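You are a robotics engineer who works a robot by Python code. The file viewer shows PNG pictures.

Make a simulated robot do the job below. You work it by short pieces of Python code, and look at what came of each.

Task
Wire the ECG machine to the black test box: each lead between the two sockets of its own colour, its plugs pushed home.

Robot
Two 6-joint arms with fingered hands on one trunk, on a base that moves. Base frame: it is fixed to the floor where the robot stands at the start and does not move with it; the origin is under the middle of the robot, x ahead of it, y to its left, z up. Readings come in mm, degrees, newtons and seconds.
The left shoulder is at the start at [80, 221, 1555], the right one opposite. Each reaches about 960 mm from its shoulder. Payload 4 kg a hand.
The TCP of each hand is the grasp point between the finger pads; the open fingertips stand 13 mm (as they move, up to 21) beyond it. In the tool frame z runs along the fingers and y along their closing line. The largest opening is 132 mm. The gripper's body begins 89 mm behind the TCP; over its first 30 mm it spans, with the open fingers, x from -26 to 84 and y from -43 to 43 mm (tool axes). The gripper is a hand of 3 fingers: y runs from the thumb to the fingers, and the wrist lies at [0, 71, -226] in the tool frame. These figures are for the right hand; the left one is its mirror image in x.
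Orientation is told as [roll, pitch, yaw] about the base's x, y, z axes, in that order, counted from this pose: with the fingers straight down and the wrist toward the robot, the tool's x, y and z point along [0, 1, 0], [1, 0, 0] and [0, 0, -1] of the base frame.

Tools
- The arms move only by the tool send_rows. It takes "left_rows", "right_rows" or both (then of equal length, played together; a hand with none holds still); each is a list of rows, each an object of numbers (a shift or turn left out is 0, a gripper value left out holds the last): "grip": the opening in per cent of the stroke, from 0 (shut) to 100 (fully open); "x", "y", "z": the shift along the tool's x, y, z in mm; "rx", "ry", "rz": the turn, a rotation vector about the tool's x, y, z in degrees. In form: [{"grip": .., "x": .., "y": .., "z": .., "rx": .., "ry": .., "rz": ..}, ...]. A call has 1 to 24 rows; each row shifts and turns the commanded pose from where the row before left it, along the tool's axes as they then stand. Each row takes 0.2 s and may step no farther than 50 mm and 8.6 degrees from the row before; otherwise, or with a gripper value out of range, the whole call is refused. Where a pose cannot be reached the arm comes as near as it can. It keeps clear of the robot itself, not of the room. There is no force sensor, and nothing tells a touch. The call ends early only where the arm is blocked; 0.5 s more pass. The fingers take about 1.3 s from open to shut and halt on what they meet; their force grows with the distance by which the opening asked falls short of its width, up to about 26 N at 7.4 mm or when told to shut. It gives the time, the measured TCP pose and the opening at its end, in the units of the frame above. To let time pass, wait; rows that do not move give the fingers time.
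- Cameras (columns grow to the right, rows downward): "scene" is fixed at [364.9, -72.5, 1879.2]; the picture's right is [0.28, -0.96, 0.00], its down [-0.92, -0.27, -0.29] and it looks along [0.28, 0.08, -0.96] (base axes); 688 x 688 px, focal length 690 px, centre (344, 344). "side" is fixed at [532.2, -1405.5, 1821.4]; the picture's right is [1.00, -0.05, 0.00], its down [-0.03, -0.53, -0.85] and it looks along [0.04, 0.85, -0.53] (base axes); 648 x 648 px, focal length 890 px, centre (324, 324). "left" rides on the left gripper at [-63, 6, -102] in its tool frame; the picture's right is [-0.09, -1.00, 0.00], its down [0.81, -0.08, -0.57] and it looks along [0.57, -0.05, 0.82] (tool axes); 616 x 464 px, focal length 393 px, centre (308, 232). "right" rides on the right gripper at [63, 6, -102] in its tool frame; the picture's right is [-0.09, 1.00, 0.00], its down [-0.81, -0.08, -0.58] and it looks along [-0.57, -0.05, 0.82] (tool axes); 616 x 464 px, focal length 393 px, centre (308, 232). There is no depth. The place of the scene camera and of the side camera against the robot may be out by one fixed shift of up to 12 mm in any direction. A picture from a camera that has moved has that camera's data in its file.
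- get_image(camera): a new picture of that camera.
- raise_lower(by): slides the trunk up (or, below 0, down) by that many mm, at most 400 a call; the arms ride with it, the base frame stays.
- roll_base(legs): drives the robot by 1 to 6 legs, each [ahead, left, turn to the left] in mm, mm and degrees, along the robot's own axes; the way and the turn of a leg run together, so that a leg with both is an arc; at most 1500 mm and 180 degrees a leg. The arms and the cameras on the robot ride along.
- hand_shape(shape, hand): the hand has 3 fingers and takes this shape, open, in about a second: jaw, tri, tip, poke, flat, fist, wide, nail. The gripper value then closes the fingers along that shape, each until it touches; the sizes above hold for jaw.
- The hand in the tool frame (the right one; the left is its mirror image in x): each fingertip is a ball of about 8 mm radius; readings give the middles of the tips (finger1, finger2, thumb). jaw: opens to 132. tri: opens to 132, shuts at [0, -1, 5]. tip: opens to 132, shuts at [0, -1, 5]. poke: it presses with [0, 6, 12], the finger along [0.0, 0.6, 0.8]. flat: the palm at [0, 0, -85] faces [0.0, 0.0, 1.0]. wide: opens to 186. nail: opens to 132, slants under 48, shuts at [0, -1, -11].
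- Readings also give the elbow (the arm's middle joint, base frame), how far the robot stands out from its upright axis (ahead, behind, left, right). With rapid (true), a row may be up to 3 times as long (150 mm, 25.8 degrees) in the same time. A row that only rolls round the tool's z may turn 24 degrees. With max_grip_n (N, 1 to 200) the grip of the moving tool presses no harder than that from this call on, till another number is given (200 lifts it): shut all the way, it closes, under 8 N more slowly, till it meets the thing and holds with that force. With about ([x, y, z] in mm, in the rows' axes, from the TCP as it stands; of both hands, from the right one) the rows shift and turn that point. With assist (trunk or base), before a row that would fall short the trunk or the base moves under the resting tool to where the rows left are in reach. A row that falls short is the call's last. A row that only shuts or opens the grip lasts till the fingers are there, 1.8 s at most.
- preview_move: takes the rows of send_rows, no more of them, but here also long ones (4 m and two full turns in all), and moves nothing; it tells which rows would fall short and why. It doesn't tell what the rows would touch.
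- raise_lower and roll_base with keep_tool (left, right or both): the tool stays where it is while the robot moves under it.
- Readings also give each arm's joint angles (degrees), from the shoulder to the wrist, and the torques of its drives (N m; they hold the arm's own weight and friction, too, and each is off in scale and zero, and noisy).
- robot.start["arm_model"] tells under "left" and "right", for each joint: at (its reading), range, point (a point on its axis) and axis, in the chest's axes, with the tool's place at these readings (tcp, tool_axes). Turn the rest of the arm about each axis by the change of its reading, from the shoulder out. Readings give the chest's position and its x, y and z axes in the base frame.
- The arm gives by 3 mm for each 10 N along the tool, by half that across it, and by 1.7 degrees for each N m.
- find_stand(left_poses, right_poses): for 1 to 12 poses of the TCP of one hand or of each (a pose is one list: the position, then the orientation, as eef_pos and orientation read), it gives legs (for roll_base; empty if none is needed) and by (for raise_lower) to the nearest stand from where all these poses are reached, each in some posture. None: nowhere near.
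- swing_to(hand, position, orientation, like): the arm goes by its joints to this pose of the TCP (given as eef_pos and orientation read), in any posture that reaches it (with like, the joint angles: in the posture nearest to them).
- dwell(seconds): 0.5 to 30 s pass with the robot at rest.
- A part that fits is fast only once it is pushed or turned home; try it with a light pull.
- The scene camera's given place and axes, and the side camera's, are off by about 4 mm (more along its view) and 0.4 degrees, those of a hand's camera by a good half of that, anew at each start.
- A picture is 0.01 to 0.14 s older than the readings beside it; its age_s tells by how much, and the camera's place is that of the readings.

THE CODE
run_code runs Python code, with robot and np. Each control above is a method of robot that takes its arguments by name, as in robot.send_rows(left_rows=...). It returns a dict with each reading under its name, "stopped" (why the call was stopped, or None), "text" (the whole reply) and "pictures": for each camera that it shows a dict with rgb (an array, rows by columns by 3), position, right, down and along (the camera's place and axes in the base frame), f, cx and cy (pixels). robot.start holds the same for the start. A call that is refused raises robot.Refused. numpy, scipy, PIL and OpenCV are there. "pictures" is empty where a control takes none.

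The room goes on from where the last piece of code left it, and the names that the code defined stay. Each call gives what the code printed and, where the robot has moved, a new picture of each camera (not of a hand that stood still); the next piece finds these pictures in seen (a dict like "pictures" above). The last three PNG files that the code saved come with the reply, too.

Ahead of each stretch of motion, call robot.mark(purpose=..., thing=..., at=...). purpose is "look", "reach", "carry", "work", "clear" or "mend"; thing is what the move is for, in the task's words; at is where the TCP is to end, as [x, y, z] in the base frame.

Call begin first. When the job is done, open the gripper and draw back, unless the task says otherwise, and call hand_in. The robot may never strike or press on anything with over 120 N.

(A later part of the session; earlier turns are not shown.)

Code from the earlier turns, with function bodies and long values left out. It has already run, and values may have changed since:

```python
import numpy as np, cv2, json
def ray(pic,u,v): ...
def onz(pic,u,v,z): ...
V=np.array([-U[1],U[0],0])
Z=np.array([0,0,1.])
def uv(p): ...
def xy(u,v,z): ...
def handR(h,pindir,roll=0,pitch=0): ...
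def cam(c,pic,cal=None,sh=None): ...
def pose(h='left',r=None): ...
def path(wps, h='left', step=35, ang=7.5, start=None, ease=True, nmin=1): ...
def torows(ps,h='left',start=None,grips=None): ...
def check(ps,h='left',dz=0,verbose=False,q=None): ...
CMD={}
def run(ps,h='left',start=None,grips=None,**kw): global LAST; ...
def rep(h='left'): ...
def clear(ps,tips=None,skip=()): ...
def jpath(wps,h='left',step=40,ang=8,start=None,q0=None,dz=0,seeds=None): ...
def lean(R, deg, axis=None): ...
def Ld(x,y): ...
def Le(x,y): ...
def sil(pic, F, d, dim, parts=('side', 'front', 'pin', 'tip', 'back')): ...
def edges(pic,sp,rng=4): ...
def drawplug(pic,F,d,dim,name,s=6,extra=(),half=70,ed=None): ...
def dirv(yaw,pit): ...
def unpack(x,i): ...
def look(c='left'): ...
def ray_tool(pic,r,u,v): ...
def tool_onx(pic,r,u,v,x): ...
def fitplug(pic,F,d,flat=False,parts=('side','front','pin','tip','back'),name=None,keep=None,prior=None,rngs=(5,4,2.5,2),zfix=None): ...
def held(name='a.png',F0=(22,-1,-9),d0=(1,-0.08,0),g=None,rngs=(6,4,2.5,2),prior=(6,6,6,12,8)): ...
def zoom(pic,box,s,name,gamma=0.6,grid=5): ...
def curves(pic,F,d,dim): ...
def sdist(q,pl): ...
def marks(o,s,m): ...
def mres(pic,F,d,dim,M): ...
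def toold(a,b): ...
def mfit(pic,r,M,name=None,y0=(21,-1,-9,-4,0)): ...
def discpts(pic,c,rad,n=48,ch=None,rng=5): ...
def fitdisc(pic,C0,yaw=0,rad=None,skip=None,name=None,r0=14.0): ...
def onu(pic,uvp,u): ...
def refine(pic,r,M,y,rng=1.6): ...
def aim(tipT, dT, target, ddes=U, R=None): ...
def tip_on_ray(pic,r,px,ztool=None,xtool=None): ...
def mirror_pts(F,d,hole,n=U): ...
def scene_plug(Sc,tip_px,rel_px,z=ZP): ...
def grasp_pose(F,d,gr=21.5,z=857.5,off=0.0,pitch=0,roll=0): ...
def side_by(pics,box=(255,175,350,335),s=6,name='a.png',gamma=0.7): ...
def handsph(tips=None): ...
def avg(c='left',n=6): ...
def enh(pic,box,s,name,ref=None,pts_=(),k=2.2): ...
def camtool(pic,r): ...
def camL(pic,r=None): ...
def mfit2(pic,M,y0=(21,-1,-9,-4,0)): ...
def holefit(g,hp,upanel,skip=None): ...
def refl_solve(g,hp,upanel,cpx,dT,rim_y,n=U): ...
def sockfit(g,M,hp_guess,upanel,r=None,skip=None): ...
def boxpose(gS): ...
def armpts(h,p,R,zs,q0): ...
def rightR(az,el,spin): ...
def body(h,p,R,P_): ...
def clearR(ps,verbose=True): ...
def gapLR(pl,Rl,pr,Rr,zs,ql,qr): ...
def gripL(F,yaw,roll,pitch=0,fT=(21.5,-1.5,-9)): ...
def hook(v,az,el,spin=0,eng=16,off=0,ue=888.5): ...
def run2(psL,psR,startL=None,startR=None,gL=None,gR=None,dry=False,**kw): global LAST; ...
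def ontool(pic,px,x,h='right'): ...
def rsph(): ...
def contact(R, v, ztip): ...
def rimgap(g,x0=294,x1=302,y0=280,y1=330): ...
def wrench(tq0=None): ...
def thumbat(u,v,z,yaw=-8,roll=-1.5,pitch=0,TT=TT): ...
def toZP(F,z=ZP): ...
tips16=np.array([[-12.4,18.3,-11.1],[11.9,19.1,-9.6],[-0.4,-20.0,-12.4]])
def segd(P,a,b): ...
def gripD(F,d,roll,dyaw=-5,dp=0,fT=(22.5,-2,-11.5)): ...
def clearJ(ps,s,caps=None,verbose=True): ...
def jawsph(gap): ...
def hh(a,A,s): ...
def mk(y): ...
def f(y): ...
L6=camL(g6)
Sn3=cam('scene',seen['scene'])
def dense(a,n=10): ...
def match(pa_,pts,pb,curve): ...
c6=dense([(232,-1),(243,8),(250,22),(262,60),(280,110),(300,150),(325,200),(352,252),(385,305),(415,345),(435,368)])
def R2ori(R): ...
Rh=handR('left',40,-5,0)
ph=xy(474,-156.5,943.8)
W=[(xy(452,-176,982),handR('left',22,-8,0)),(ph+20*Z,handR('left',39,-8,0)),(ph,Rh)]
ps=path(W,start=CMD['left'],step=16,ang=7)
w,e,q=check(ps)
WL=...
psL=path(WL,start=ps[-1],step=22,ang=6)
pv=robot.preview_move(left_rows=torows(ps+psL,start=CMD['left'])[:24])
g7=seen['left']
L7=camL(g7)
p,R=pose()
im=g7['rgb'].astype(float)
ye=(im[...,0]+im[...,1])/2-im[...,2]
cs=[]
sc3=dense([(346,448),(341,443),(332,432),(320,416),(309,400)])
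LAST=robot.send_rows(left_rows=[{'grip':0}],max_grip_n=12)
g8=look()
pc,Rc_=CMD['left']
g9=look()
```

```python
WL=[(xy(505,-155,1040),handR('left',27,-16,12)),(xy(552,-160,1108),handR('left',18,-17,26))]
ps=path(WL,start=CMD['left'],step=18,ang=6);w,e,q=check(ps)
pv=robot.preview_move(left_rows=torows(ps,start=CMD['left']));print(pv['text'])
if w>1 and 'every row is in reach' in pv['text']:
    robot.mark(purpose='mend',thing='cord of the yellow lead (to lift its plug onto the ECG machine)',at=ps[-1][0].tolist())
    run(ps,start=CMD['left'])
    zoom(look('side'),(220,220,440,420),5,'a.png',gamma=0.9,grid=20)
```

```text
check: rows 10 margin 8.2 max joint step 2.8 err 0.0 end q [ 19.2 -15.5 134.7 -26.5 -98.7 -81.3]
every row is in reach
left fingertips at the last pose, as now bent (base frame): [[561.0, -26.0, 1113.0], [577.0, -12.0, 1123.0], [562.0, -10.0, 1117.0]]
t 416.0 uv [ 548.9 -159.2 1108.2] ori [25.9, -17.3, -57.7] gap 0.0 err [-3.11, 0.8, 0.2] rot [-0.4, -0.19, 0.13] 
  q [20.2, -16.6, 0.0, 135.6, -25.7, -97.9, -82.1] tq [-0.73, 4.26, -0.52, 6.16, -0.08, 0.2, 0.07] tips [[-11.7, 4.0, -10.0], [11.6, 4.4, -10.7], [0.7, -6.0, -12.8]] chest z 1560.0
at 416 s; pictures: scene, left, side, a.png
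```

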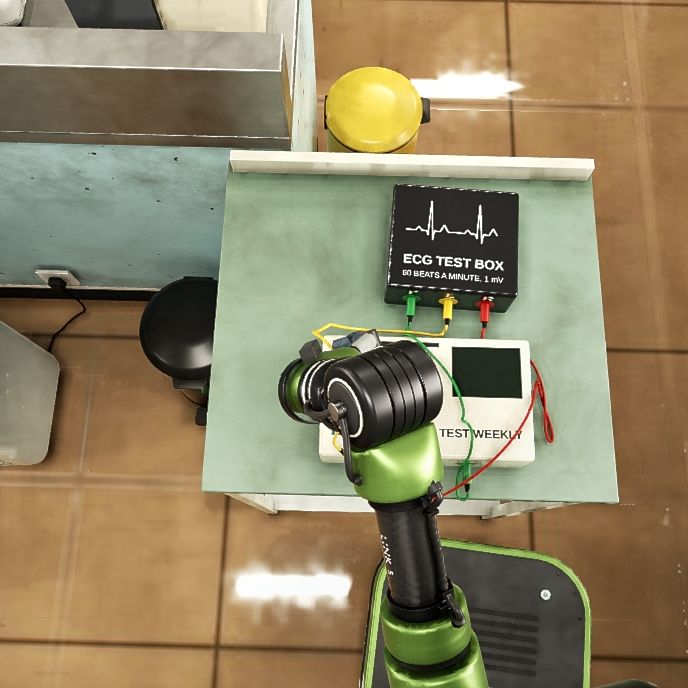

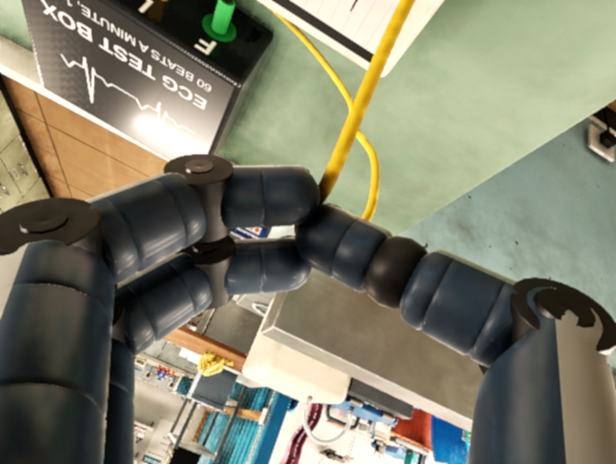

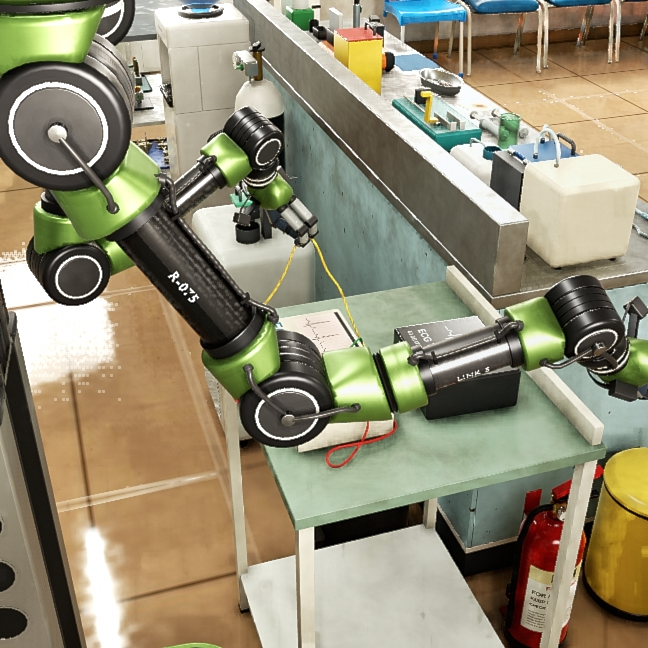

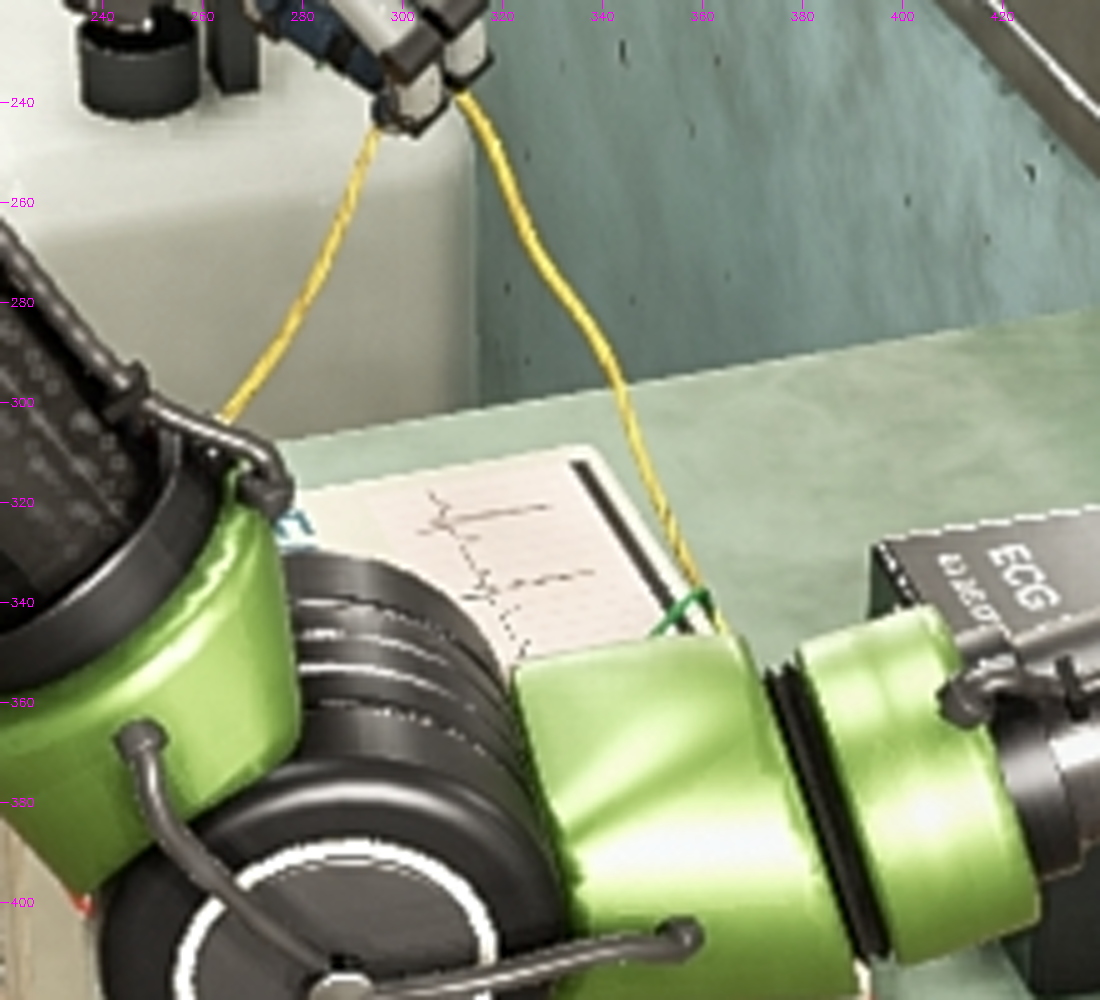

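```python
zoom(seen['scene'],(300,400,420,520),8,'b.png',gamma=0.9,grid=10)
WL=[(xy(556,-190,1160),handR('left',12,-17,35)),(xy(552,-235,1198),handR('left',8,-17,42))]
ps=path(WL,start=CMD['left'],step=15,ang=6);w,e,q=check(ps)
if w<1:
    WL=[(xy(566,-190,1160),handR('left',12,-17,33)),(xy(572,-235,1195),handR('left',8,-17,39))]
    ps=path(WL,start=CMD['left'],step=15,ang=6);w,e,q=check(ps)
pv=robot.preview_move(left_rows=torows(ps,start=CMD['left']));print(pv['text'])
if w>0.5 and 'every row is in reach' in pv['text']:
    robot.mark(purpose='mend',thing='cord of the yellow lead (to lift its plug onto the ECG machine)',at=ps[-1][0].tolist())
    run(ps,start=CMD['left'])
    zoom(look('side'),(220,190,440,390),5,'a.png',gamma=0.9,grid=20)
```

```text
check: rows 9 margin -2.3 max joint step 3.5 err 0.0 end q [  0.6 -21.1 149.3 -34.1 -98.3 -69.8]
check: rows 9 margin 0.9 max joint step 3.1 err 0.0 end q [   2.2  -15.4  146.1  -32.8 -101.8  -74. ]
every row is in reach
left fingertips at the last pose, as now bent (base frame): [[597.0, -93.0, 1197.0], [612.0, -82.0, 1212.0], [600.0, -78.0, 1202.0]]
t 422.7 uv [ 571.4 -234.3 1195.9] ori [38.8, -17.0, -67.5] gap 0.0 err [-0.61, 0.7, 0.9] rot [-0.06, -0.23, 0.07] 
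  q [2.6, -16.4, 0.0, 146.9, -32.5, -101.4, -74.3] tq [-0.79, 2.94, -0.66, 5.61, -0.16, 0.42, 0.09] tips [[-12.1, 3.3, -11.4], [11.6, 4.4, -10.7], [0.7, -6.0, -12.8]] chest z 1560.0
at 423 s; pictures: scene, left, side, b.png, a.png
```

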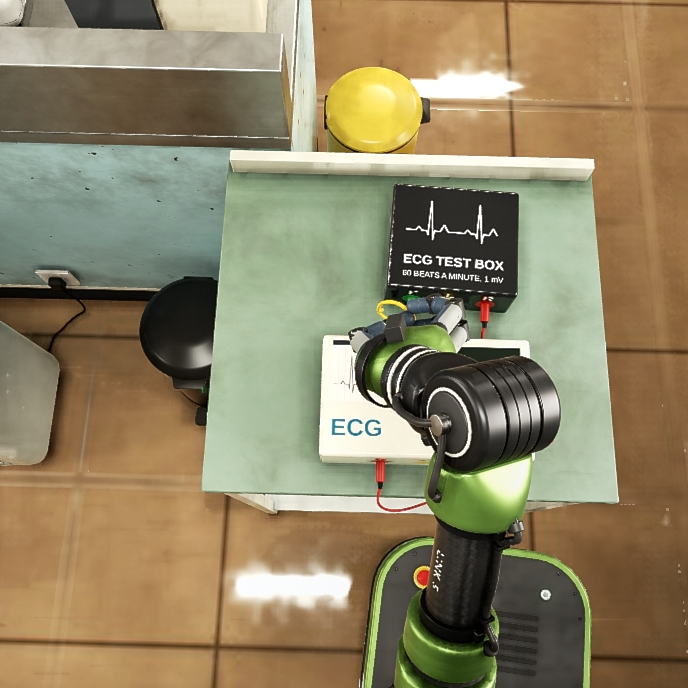

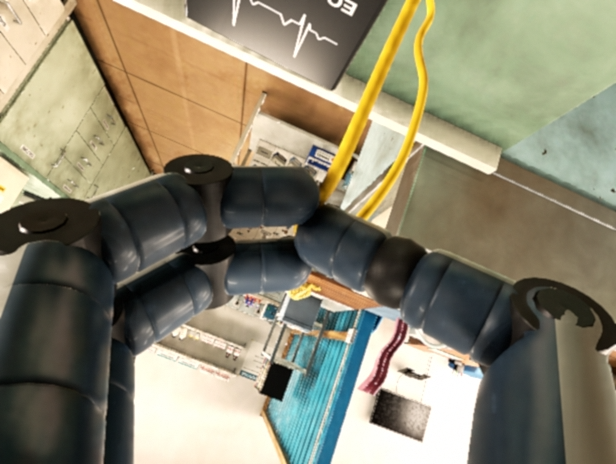

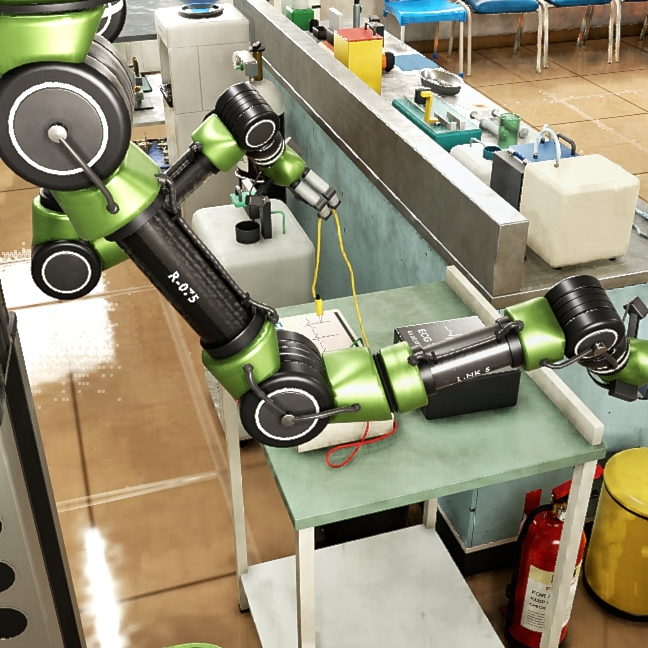

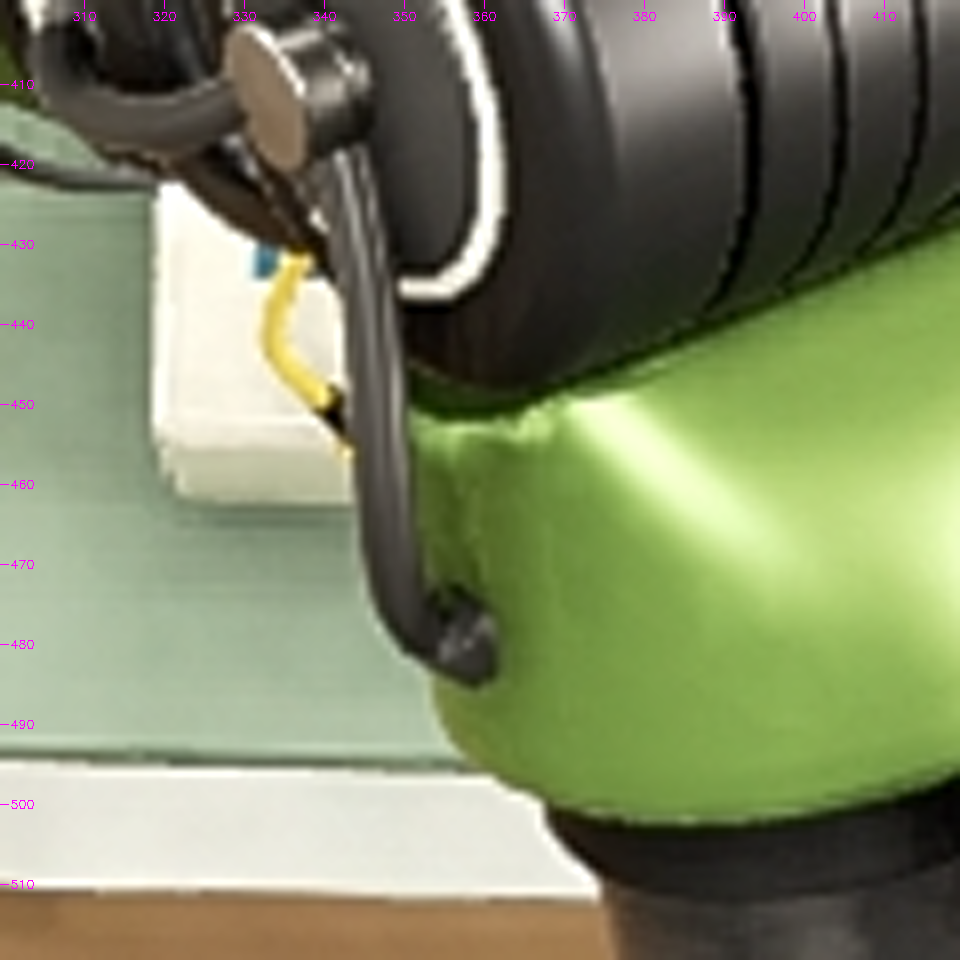

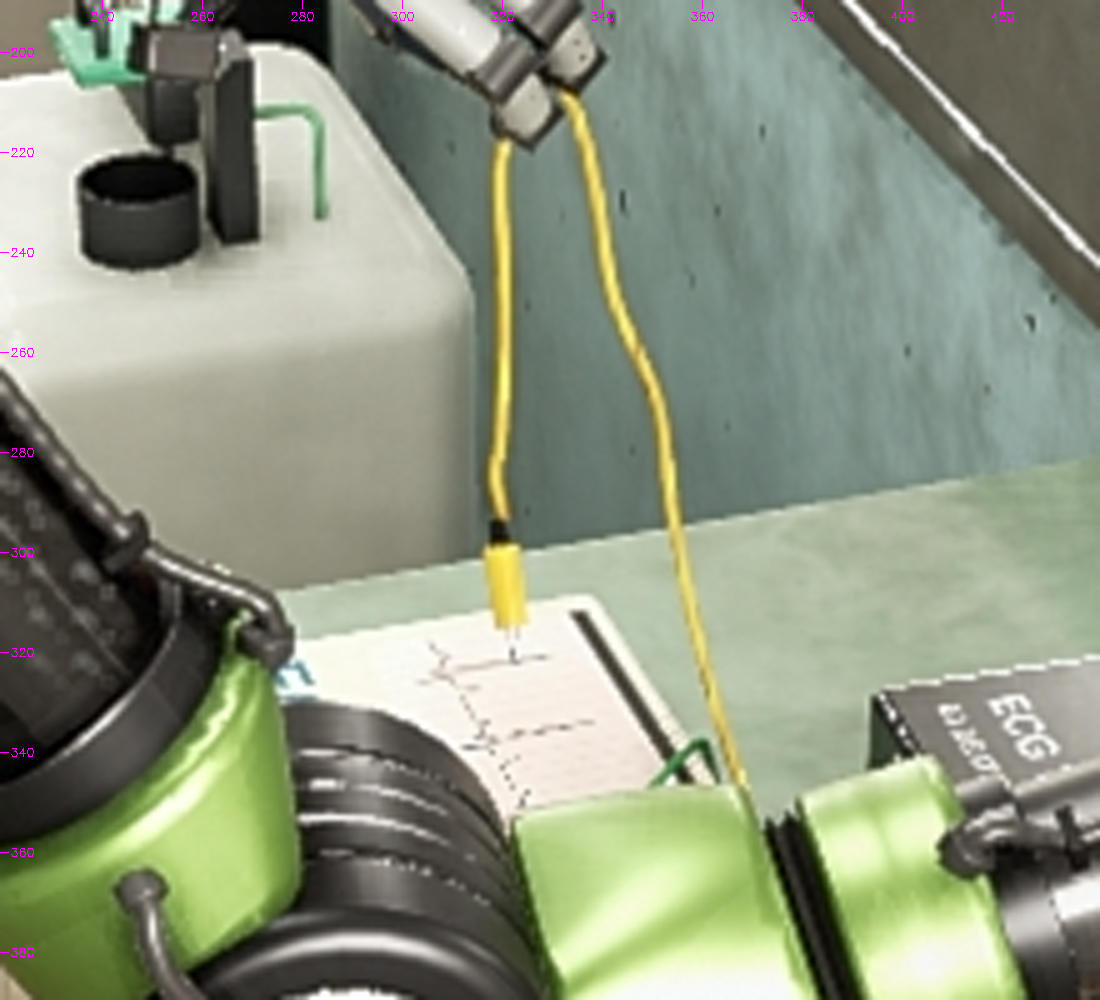

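```python
Sd=cam('side',seen['side'])
for vv in(-215,-230,-245):
    o_,dr=ray(Sd,322.3,322);print(uv(o_+dr*(vv-o_@V)/(dr@V)))
WL=[(xy(556,-280,1178),handR('left',8,-17,37)),(xy(542,-292,1158),handR('left',9,-17,34)),(xy(521,-252,1112),handR('left',14,-16,25)),(xy(492,-192,1044),handR('left',20,-14,12)),(xy(464,-137,975),handR('left',25,-9,2))]
ps=path(WL,start=CMD['left'],step=17,ang=6);w,e,q=check(ps,verbose=True);clear(ps,LAST['left_fingertips'])
pv=robot.preview_move(left_rows=torows(ps,start=CMD['left']));print(pv['text'])
```

```text
[ 564.1 -215.   971.7]
[ 559.4 -230.   981.6]
[ 554.7 -245.   991.4]
[ 570.5 -243.1 1194.1] [   0.2  -15.5  146.1  -33.7 -102.8  -72.9] 0.0 0.9
[ 566.3 -258.7 1190.1] [  -3.7  -15.8  145.9  -35.4 -104.5  -70.3] 0.0 1.1
[ 560.4 -272.7 1183.3] [  -7.3  -16.6  145.5  -36.7 -105.6  -67.6] 0.0 1.5
[ 552.8 -284.1 1173.9] [ -10.2  -17.6  144.9  -37.4 -106.7  -65.3] 0.0 2.1
[ 544.3 -291.4 1161.8] [ -12.1  -18.6  144.   -37.5 -107.6  -63.3] 0.0 3.0
[ 536.6 -288.6 1147.8] [ -11.4  -19.4  142.9  -36.6 -108.1  -63.2] 0.0 4.1
[ 531.2 -278.2 1136. ] [  -8.7  -20.   142.   -35.2 -107.8  -64.6] 0.0 5.0
[ 526.7 -266.2 1125.4] [  -5.5  -20.5  141.   -33.9 -107.1  -66.6] 0.0 6.0
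[ 522.1 -254.4 1114.6] [  -2.4  -20.8  139.9  -32.8 -106.5  -68.6] 0.0 7.1
[ 516.9 -243.8 1102.8] [   0.5  -21.   138.6  -31.7 -106.   -70.6] 0.0 8.4
[ 511.8 -233.3 1090.9] [   3.4  -21.1  137.1  -30.7 -105.5  -72.7] 0.0 9.5
[ 506.8 -222.7 1079.1] [   6.3  -21.   135.5  -30.  -105.   -74.8] 0.0 10.0
[ 501.7 -212.1 1067.3] [   9.   -20.8  133.7  -29.4 -104.6  -77. ] 0.0 10.4
[ 496.7 -201.7 1055.3] [  11.7  -20.4  131.8  -28.9 -104.2  -79.1] 0.0 10.8
[ 491.7 -191.4 1043.3] [  14.2  -20.   129.7  -28.7 -103.8  -81.1] 0.0 11.2
[ 486.6 -181.3 1031.1] [  16.2  -19.6  127.5  -29.  -103.1  -82.6] 0.0 11.9
[ 481.6 -171.2 1018.8] [  18.1  -19.2  125.2  -29.4 -102.5  -83.9] 0.0 12.5
[ 476.6 -161.3 1006.4] [  20.   -18.6  122.8  -29.9 -101.8  -85.2] 0.0 13.2
[ 471.5 -151.5  993.9] [  21.7  -17.9  120.2  -30.5 -101.1  -86.3] 0.0 13.9
[ 466.5 -141.8  981.3] [  23.4  -17.2  117.6  -31.2 -100.4  -87.4] 0.0 14.6
[ 464. -137.  975.] [  24.2  -16.8  116.2  -31.5 -100.   -87.9] 0.0 15.0
check: rows 21 margin 0.9 max joint step 3.9 err 0.0 end q [  24.2  -16.8  116.2  -31.5 -100.   -87.9]
clear {'ecg': (31.4, 20, [-12.0, 3.0, -11.0]), 'box': (211.2, 17, [12.0, 25.0, -21.0]), 'rail': (437.0, 17, [12.0, 25.0, -21.0]), 'table': (117.0, 20, [-12.0, 3.0, -11.0]), 'gplug': (229.4, 17, [12.0, 25.0, -21.0]), 'rplug': (279.4, 13, [12.0, 25.0, -21.0])}
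every row is in reach
left fingertips at the last pose, as now bent (base frame): [[473.0, -25.0, 987.0], [492.0, -9.0, 987.0], [475.0, -8.0, 986.0]]
at 425 s; pictures: scene, side
```

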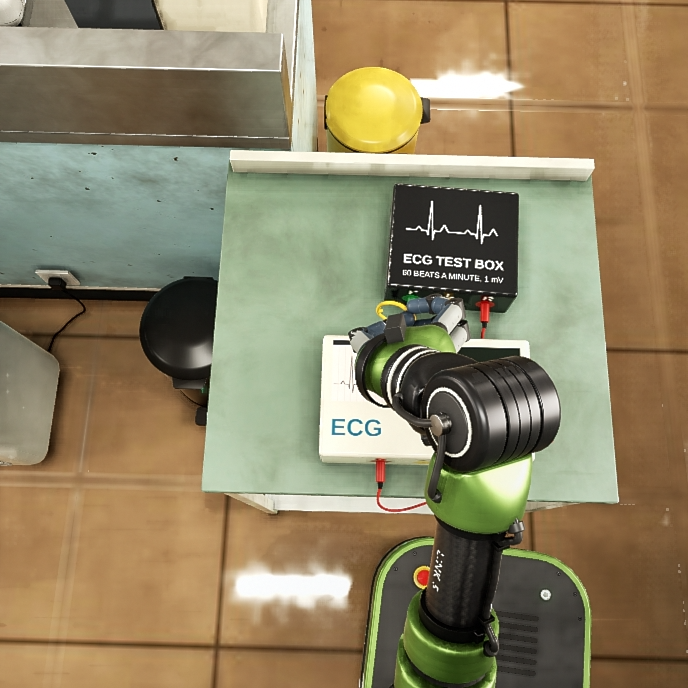

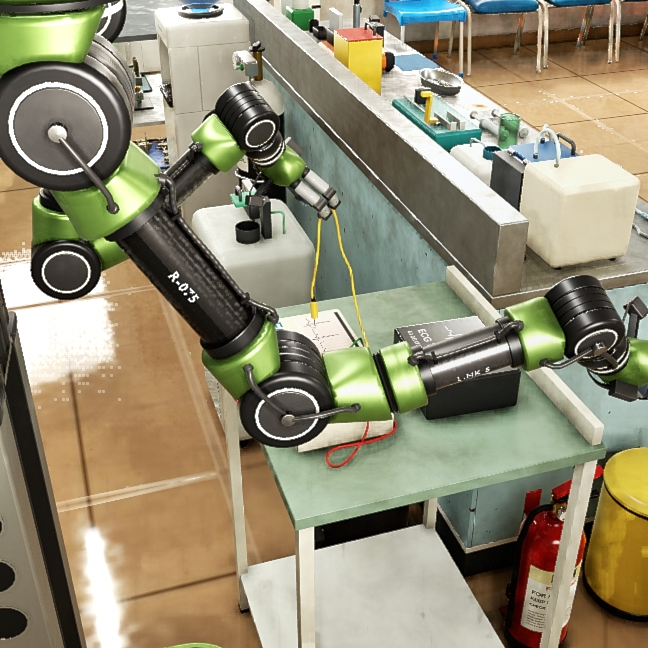

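```python
robot.mark(purpose='mend',thing='free plug of the yellow lead (lay it on the ECG machine to grip it anew)',at=ps[-1][0].tolist())
run(ps,start=CMD['left'])
zoom(look('side'),(220,240,440,440),5,'a.png',gamma=0.9,grid=20)
```

```text
t 425.1 uv [ 570.6 -233.9 1194.1] ori [39.0, -17.0, -67.5] gap 0.0 err [106.57, -96.88, 219.1] rot [-13.46, 32.83, 13.02] 
  q [2.6, -16.6, 0.0, 147.0, -32.4, -101.3, -74.2] tq [-0.95, 3.25, -0.44, 5.53, -0.21, 0.32, 0.15] tips [[-12.1, 3.3, -11.4], [11.6, 4.4, -10.7], [0.7, -6.0, -12.8]] chest z 1560.0
at 426 s; pictures: scene, side, a.png
```

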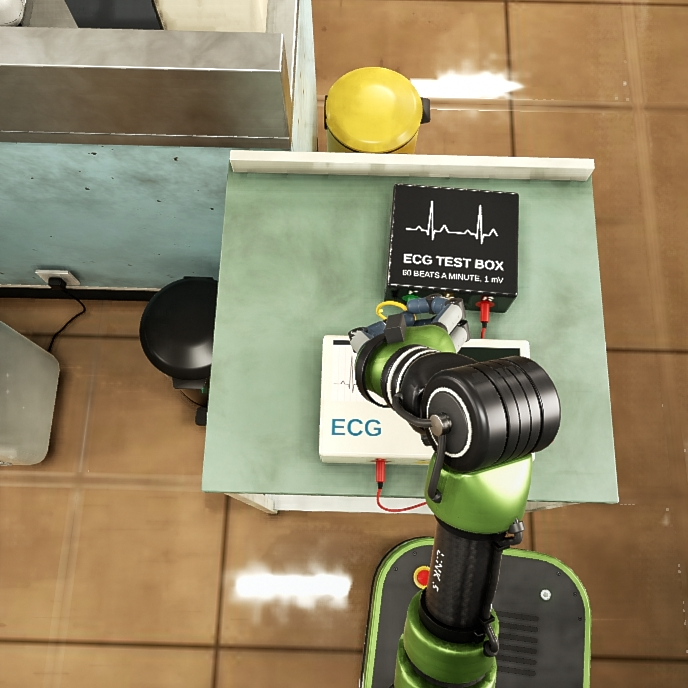

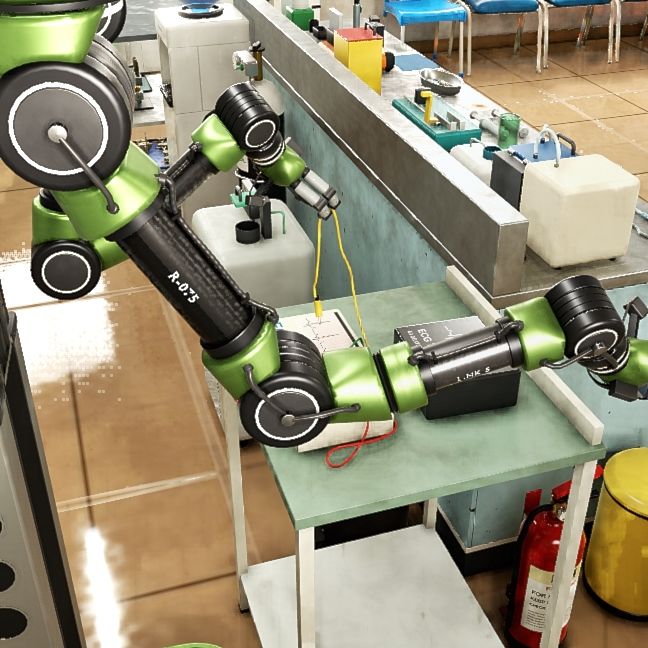

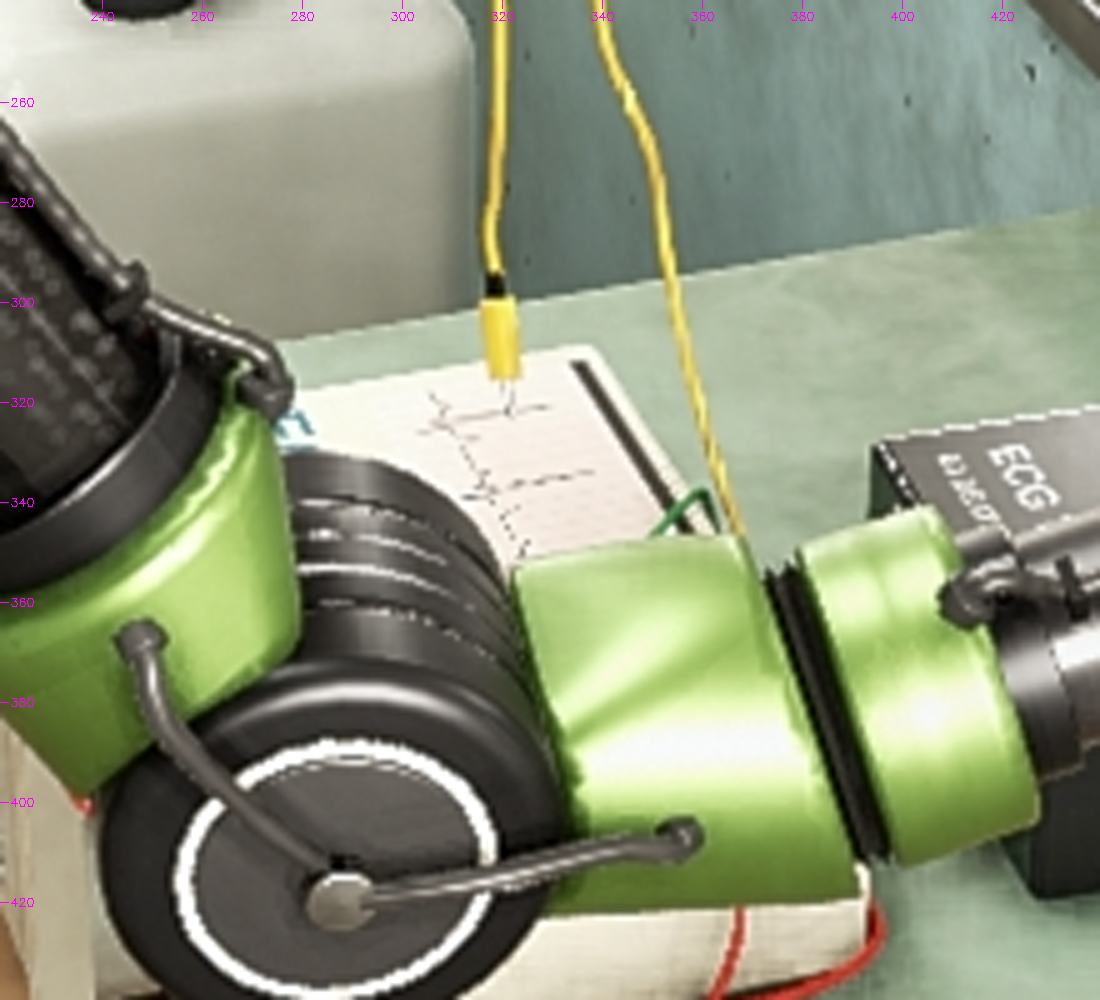

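```python
print(LAST['text'])
```

```text
t: 425.1
left_eef_pos: [611.1, -82.5, 1194.1]
left_orientation: [39.0, -17.0, -67.5]
left_finger_gap: 0.0
left_shape: nail
left_fingertips: [[-12.1, 3.3, -11.4], [11.6, 4.4, -10.7], [0.7, -6.0, -12.8]]
left_joint angles: [2.6, -16.6, 0.0, 147.0, -32.4, -101.3, -74.2]
left_joint torques: [-0.95, 3.25, -0.44, 5.53, -0.21, 0.32, 0.15]
left_elbow: [202.4, -210.4, 1191.8]
left hand out of reach, approached as far as the arm can: row 1 (row 1: joint 3 at its end (1 is at the shoulder); short by 8.0 mm and 0.0 degrees)
right_eef_pos: [1054.2, -545.7, 1157.1]
right_orientation: [57.0, -47.5, -66.4]
right_finger_gap: 79.2
right_shape: jaw
right_fingertips: [[11.7, 47.7, 6.3], [-12.2, 47.3, 6.4], [0.3, -48.5, 4.9]]
right_joint angles: [3.5, 23.7, 0.0, 82.8, 20.1, -70.6, 29.7]
right_joint torques: [-0.23, 11.44, 1.14, 6.86, 0.56, 0.43, -0.04]
right_elbow: [524.5, -614.3, 1233.4]
left joints allow a turn about the tool's z of: [0.0, -20.0]
trunk travel left (down, up): [-814.0, 26.0]
robot x, y, heading: [225.4, -425.5, 8.7]
stands out: [830.0, 290.0, 349.0, 307.0]
chest position: [230.2, -424.2, 1560.0]
chest axes: [[0.9886, 0.1505, -0.002], [-0.1505, 0.9886, 0.0], [0.002, 0.0003, 1.0]]
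at 426 s; pictures: none, as the robot has not moved
```

```python
WL=[(xy(573,-262,1184),handR('left',7,-17,35)),(xy(556,-290,1162),handR('left',7,-17,31)),(xy(528,-254,1112),handR('left',13,-16,22)),(xy(495,-193,1044),handR('left',20,-14,11)),(xy(464,-137,975),handR('left',25,-9,2))]
ps=path(WL,step=17,ang=6);w,e,q=check(ps,verbose=True)
pv=robot.preview_move(left_rows=torows(ps));print(pv['text'])
if w>1 and 'every row is in reach' in pv['text']:
    robot.mark(purpose='mend',thing='free plug of the yellow lead (lay it on the ECG machine to grip it anew)',at=ps[-1][0].tolist())
    run(ps);print([l for l in LAST['text'].split('\n') if 'reach' in l])
    zoom(look('side'),(220,240,440,440),5,'a.png',gamma=0.9,grid=20)
```

```text
[ 572.  -241.8 1192. ] [   1.1  -14.9  145.6  -33.  -102.9  -74.1] 0.0 1.4
[ 573.  -257.2 1186.3] [  -1.7  -13.5  144.4  -33.6 -105.6  -74. ] 0.0 2.6
[ 570.8 -271.8 1178.9] [  -4.5  -13.   143.3  -34.3 -107.6  -73. ] 0.0 3.7
[ 563.6 -284.3 1170.9] [  -7.2  -13.6  142.8  -34.9 -108.9  -71.3] 0.0 4.2
[ 554.2 -289.7 1159.3] [  -8.4  -14.7  142.1  -34.7 -109.7  -70.4] 0.0 4.9
[ 546.3 -283.5 1146.3] [  -7.2  -15.5  141.2  -34.  -110.1  -70.5] 0.0 4.9
[ 539.8 -273.9 1134.4] [  -5.   -16.4  140.3  -33.  -109.8  -71.3] 0.0 5.2
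[ 533.7 -263.6 1123. ] [  -2.7  -17.2  139.3  -32.2 -109.3  -72.4] 0.0 5.7
[ 527.7 -253.5 1111.4] [  -0.4  -17.7  138.1  -31.4 -108.9  -73.5] 0.0 6.1
[ 521.6 -243.6 1099.6] [   2.   -18.3  136.9  -30.7 -108.3  -74.6] 0.0 6.7
[ 515.9 -233.3 1088. ] [   4.5  -18.7  135.5  -30.  -107.6  -76. ] 0.0 7.4
[ 510.3 -222.6 1076.5] [   7.1  -18.9  134.   -29.5 -106.9  -77.5] 0.0 8.1
[ 504.9 -212.  1065.1] [   9.6  -19.   132.4  -29.  -106.2  -79. ] 0.0 8.8
[ 499.5 -201.4 1053.6] [  12.1  -19.   130.6  -28.8 -105.5  -80.6] 0.0 9.5
[ 494.  -191.1 1041.8] [  14.4  -18.9  128.7  -28.7 -104.8  -82. ] 0.0 10.2
[ 488.5 -181.1 1029.9] [  16.3  -18.7  126.7  -29.  -104.   -83.2] 0.0 11.0
[ 483.  -171.1 1017.8] [  18.2  -18.5  124.6  -29.4 -103.1  -84.4] 0.0 11.9
[ 477.5 -161.2 1005.7] [  20.   -18.1  122.3  -30.  -102.3  -85.5] 0.0 12.7
[ 472.1 -151.5  993.5] [  21.7  -17.7  120.   -30.5 -101.4  -86.5] 0.0 13.6
[ 466.7 -141.8  981.2] [  23.4  -17.1  117.5  -31.2 -100.5  -87.4] 0.0 14.5
[ 464. -137.  975.] [  24.2  -16.8  116.2  -31.5 -100.   -87.8] 0.0 15.0
check: rows 21 margin 1.4 max joint step 2.8 err 0.0 end q [  24.2  -16.8  116.2  -31.5 -100.   -87.8]
every row is in reach
left fingertips at the last pose, as now bent (base frame): [[477.0, -26.0, 986.0], [495.0, -11.0, 987.0], [479.0, -10.0, 986.0]]
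t 430.8 uv [ 466.5 -138.6  974.8] ori [1.8, -9.0, -50.4] gap 0.0 err [2.53, -1.57, -0.2] rot [-0.0, -0.2, 0.0] 
  q [24.2, -17.3, 0.0, 116.6, -31.4, -99.9, -87.9] tq [-0.88, 4.07, -0.76, 5.53, -0.38, -0.18, 0.03] tips [[-12.1, 3.3, -11.4], [11.6, 4.4, -10.7], [0.7, -6.0, -12.8]] chest z 1560.0
[]
at 431 s; pictures: scene, left, side, a.png
```

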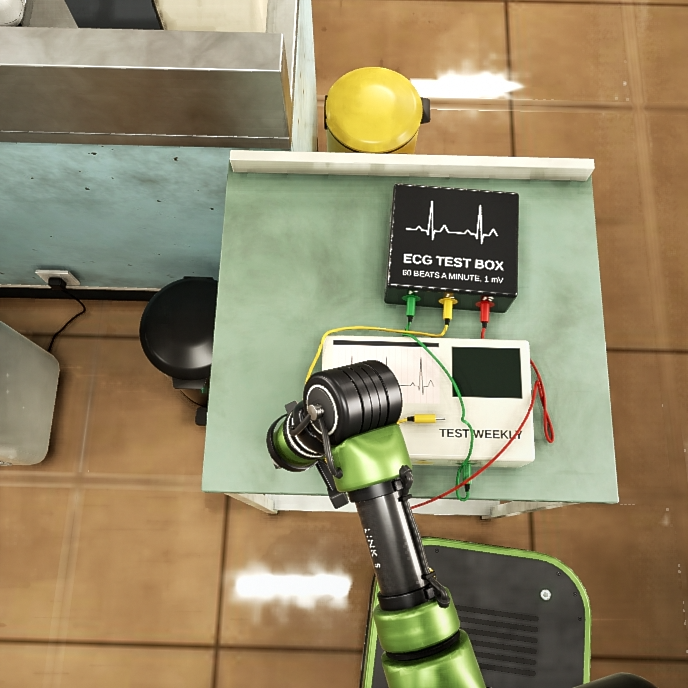

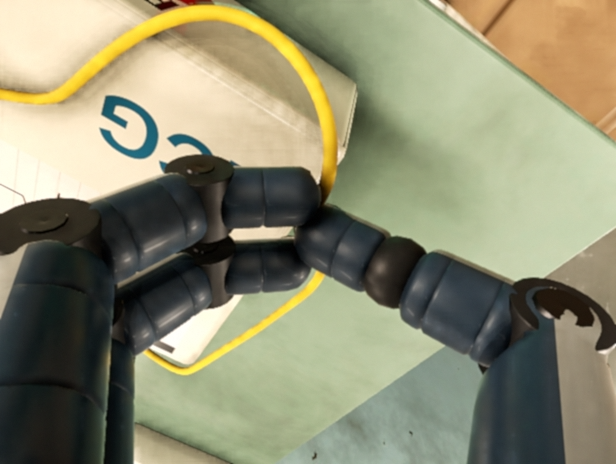

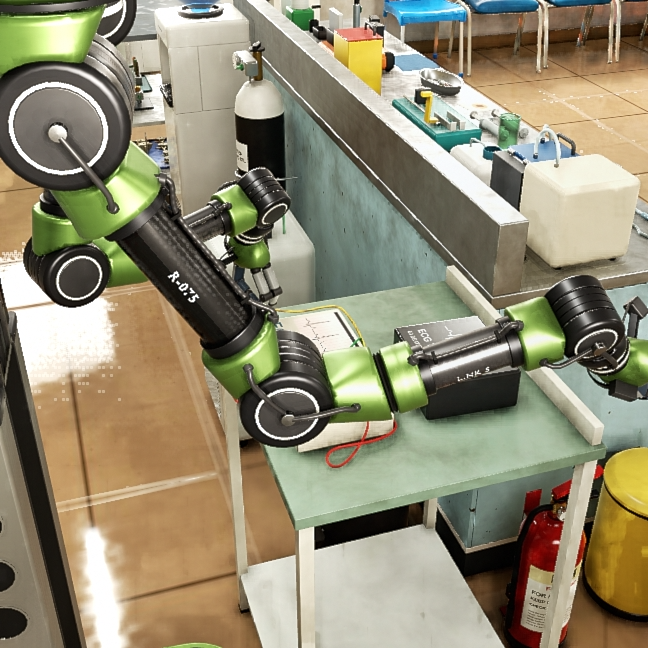

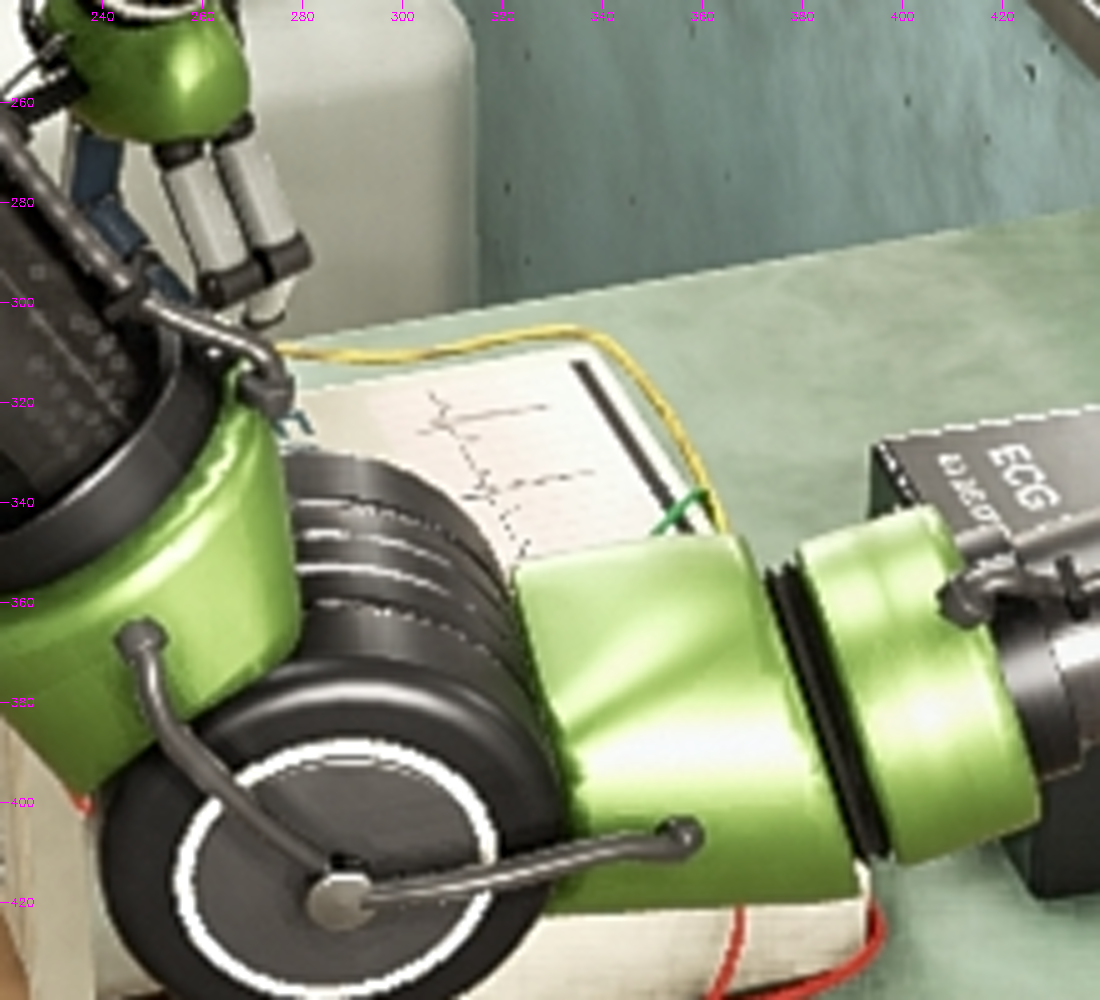

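```python
Sn4=cam('scene',seen['scene']);Sd4=cam('side',seen['side']);L10=camL(seen['left'])
zoom(seen['scene'],(280,300,480,470),6,'a.png',gamma=0.9,grid=10)
sdc=dense([(365,346),(361,335),(356,323),(348,313),(340,307),(333,305),(322,307),(305,310),(290,310),(277,309)])
match(Sn4,[(400,329),(375,327),(350,326),(332,329),(324,336),(319,349),(313,364),(307,381)],Sd4,sdc)
for a in((0,95),(55,97),(120,45),(200,12),(270,32),(320,100)): print([uv(onz(L10,*a,zz)).round().tolist() for zz in(950,965)])
F,d=scene_plug(Sn4,(444.5,419.3),(408,418),z=953.2)
```

```text
(400, 329) [ 635.7 -241.1  929.7] [1.3 1.3] [364. 343.]
(375, 327) [ 636.8 -205.3  936.7] [0. 0.] [358. 329.]
(350, 326) [ 636.3 -169.9  939.6] [0.1 0.1] [352. 318.]
(332, 329) [ 629.3 -144.6  943.9] [0.2 0.2] [344. 310.]
(324, 336) [ 617.6 -134.   948.7] [0.1 0.1] [336. 306.]
(319, 349) [ 599.1 -127.9  948. ] [0.5 0.5] [326. 306.]
(313, 364) [ 579.  -120.3  942.9] [0.8 0.8] [315. 308.]
(307, 381) [ 555.2 -112.8  939.2] [0.6 0.6] [302. 310.]
[[505.0, -246.0, 950.0], [493.0, -235.0, 965.0]]
[[494.0, -227.0, 950.0], [483.0, -219.0, 965.0]]
[[464.0, -211.0, 950.0], [456.0, -204.0, 965.0]]
[[442.0, -192.0, 950.0], [437.0, -187.0, 965.0]]
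[[435.0, -172.0, 950.0], [431.0, -170.0, 965.0]]
[[444.0, -150.0, 950.0], [439.0, -150.0, 965.0]]
scene plug: front [ 504.6 -288.   953.2] dir -90.2 len 48.9
at 431 s; pictures: a.png
```

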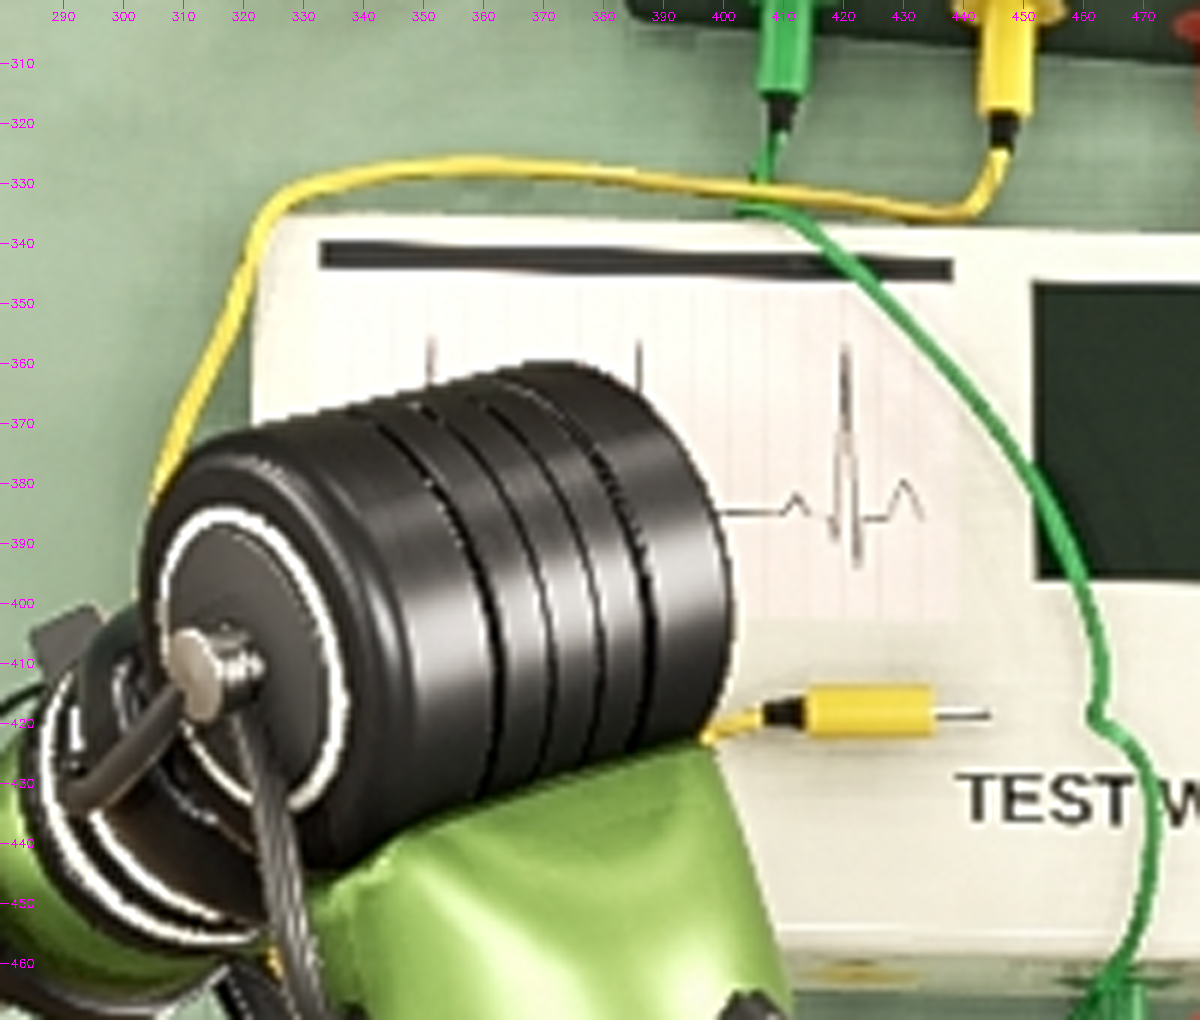

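```python
WL=[(xy(450,-165,990),handR('left',12,-8,1)),(xy(432,-192,970),handR('left',-5,-6,0))]
ps=path(WL,start=CMD['left'],step=13,ang=6);w,e,q=check(ps);clear(ps,LAST['left_fingertips'])
pv=robot.preview_move(left_rows=torows(ps,start=CMD['left']));print(pv['text'])
if w>1 and 'every row is in reach' in pv['text']:
    robot.mark(purpose='mend',thing='cord of the yellow lead (lay its slack on the ECG machine)',at=ps[-1][0].tolist())
    run(ps,start=CMD['left'])
    zoom(look('scene'),(280,300,500,530),5,'a.png',gamma=0.9,grid=10)
```

```text
check: rows 7 margin 14.9 max joint step 3.0 err 0.0 end q [  10.7  -25.8  121.4  -33.5  -89.2 -101.3]
clear {'ecg': (27.7, 6, [12.0, 4.0, -11.0]), 'box': (216.7, 0, [12.0, 31.0, -30.0]), 'rail': (441.6, 0, [12.0, 25.0, -21.0]), 'table': (111.7, 6, [12.0, 4.0, -11.0]), 'gplug': (233.5, 0, [12.0, 25.0, -21.0]), 'rplug': (286.4, 6, [12.0, 25.0, -21.0])}
every row is in reach
left fingertips at the last pose, as now bent (base frame): [[456.0, -83.0, 981.0], [480.0, -79.0, 981.0], [466.0, -70.0, 981.0]]
t 432.7 uv [ 432.7 -196.2  970.8] ori [0.0, -6.1, -80.3] gap 0.0 err [0.71, -4.21, 0.8] rot [-0.1, 0.01, -0.1] 
  q [10.4, -26.4, 0.0, 121.8, -33.4, -89.3, -100.7] tq [-0.77, 0.27, -0.7, 5.96, -0.24, -0.16, -0.03] tips [[-12.1, 3.3, -11.4], [11.6, 4.4, -10.7], [0.7, -6.0, -12.8]] chest z 1560.0
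at 433 s; pictures: scene, left, side, a.png
```

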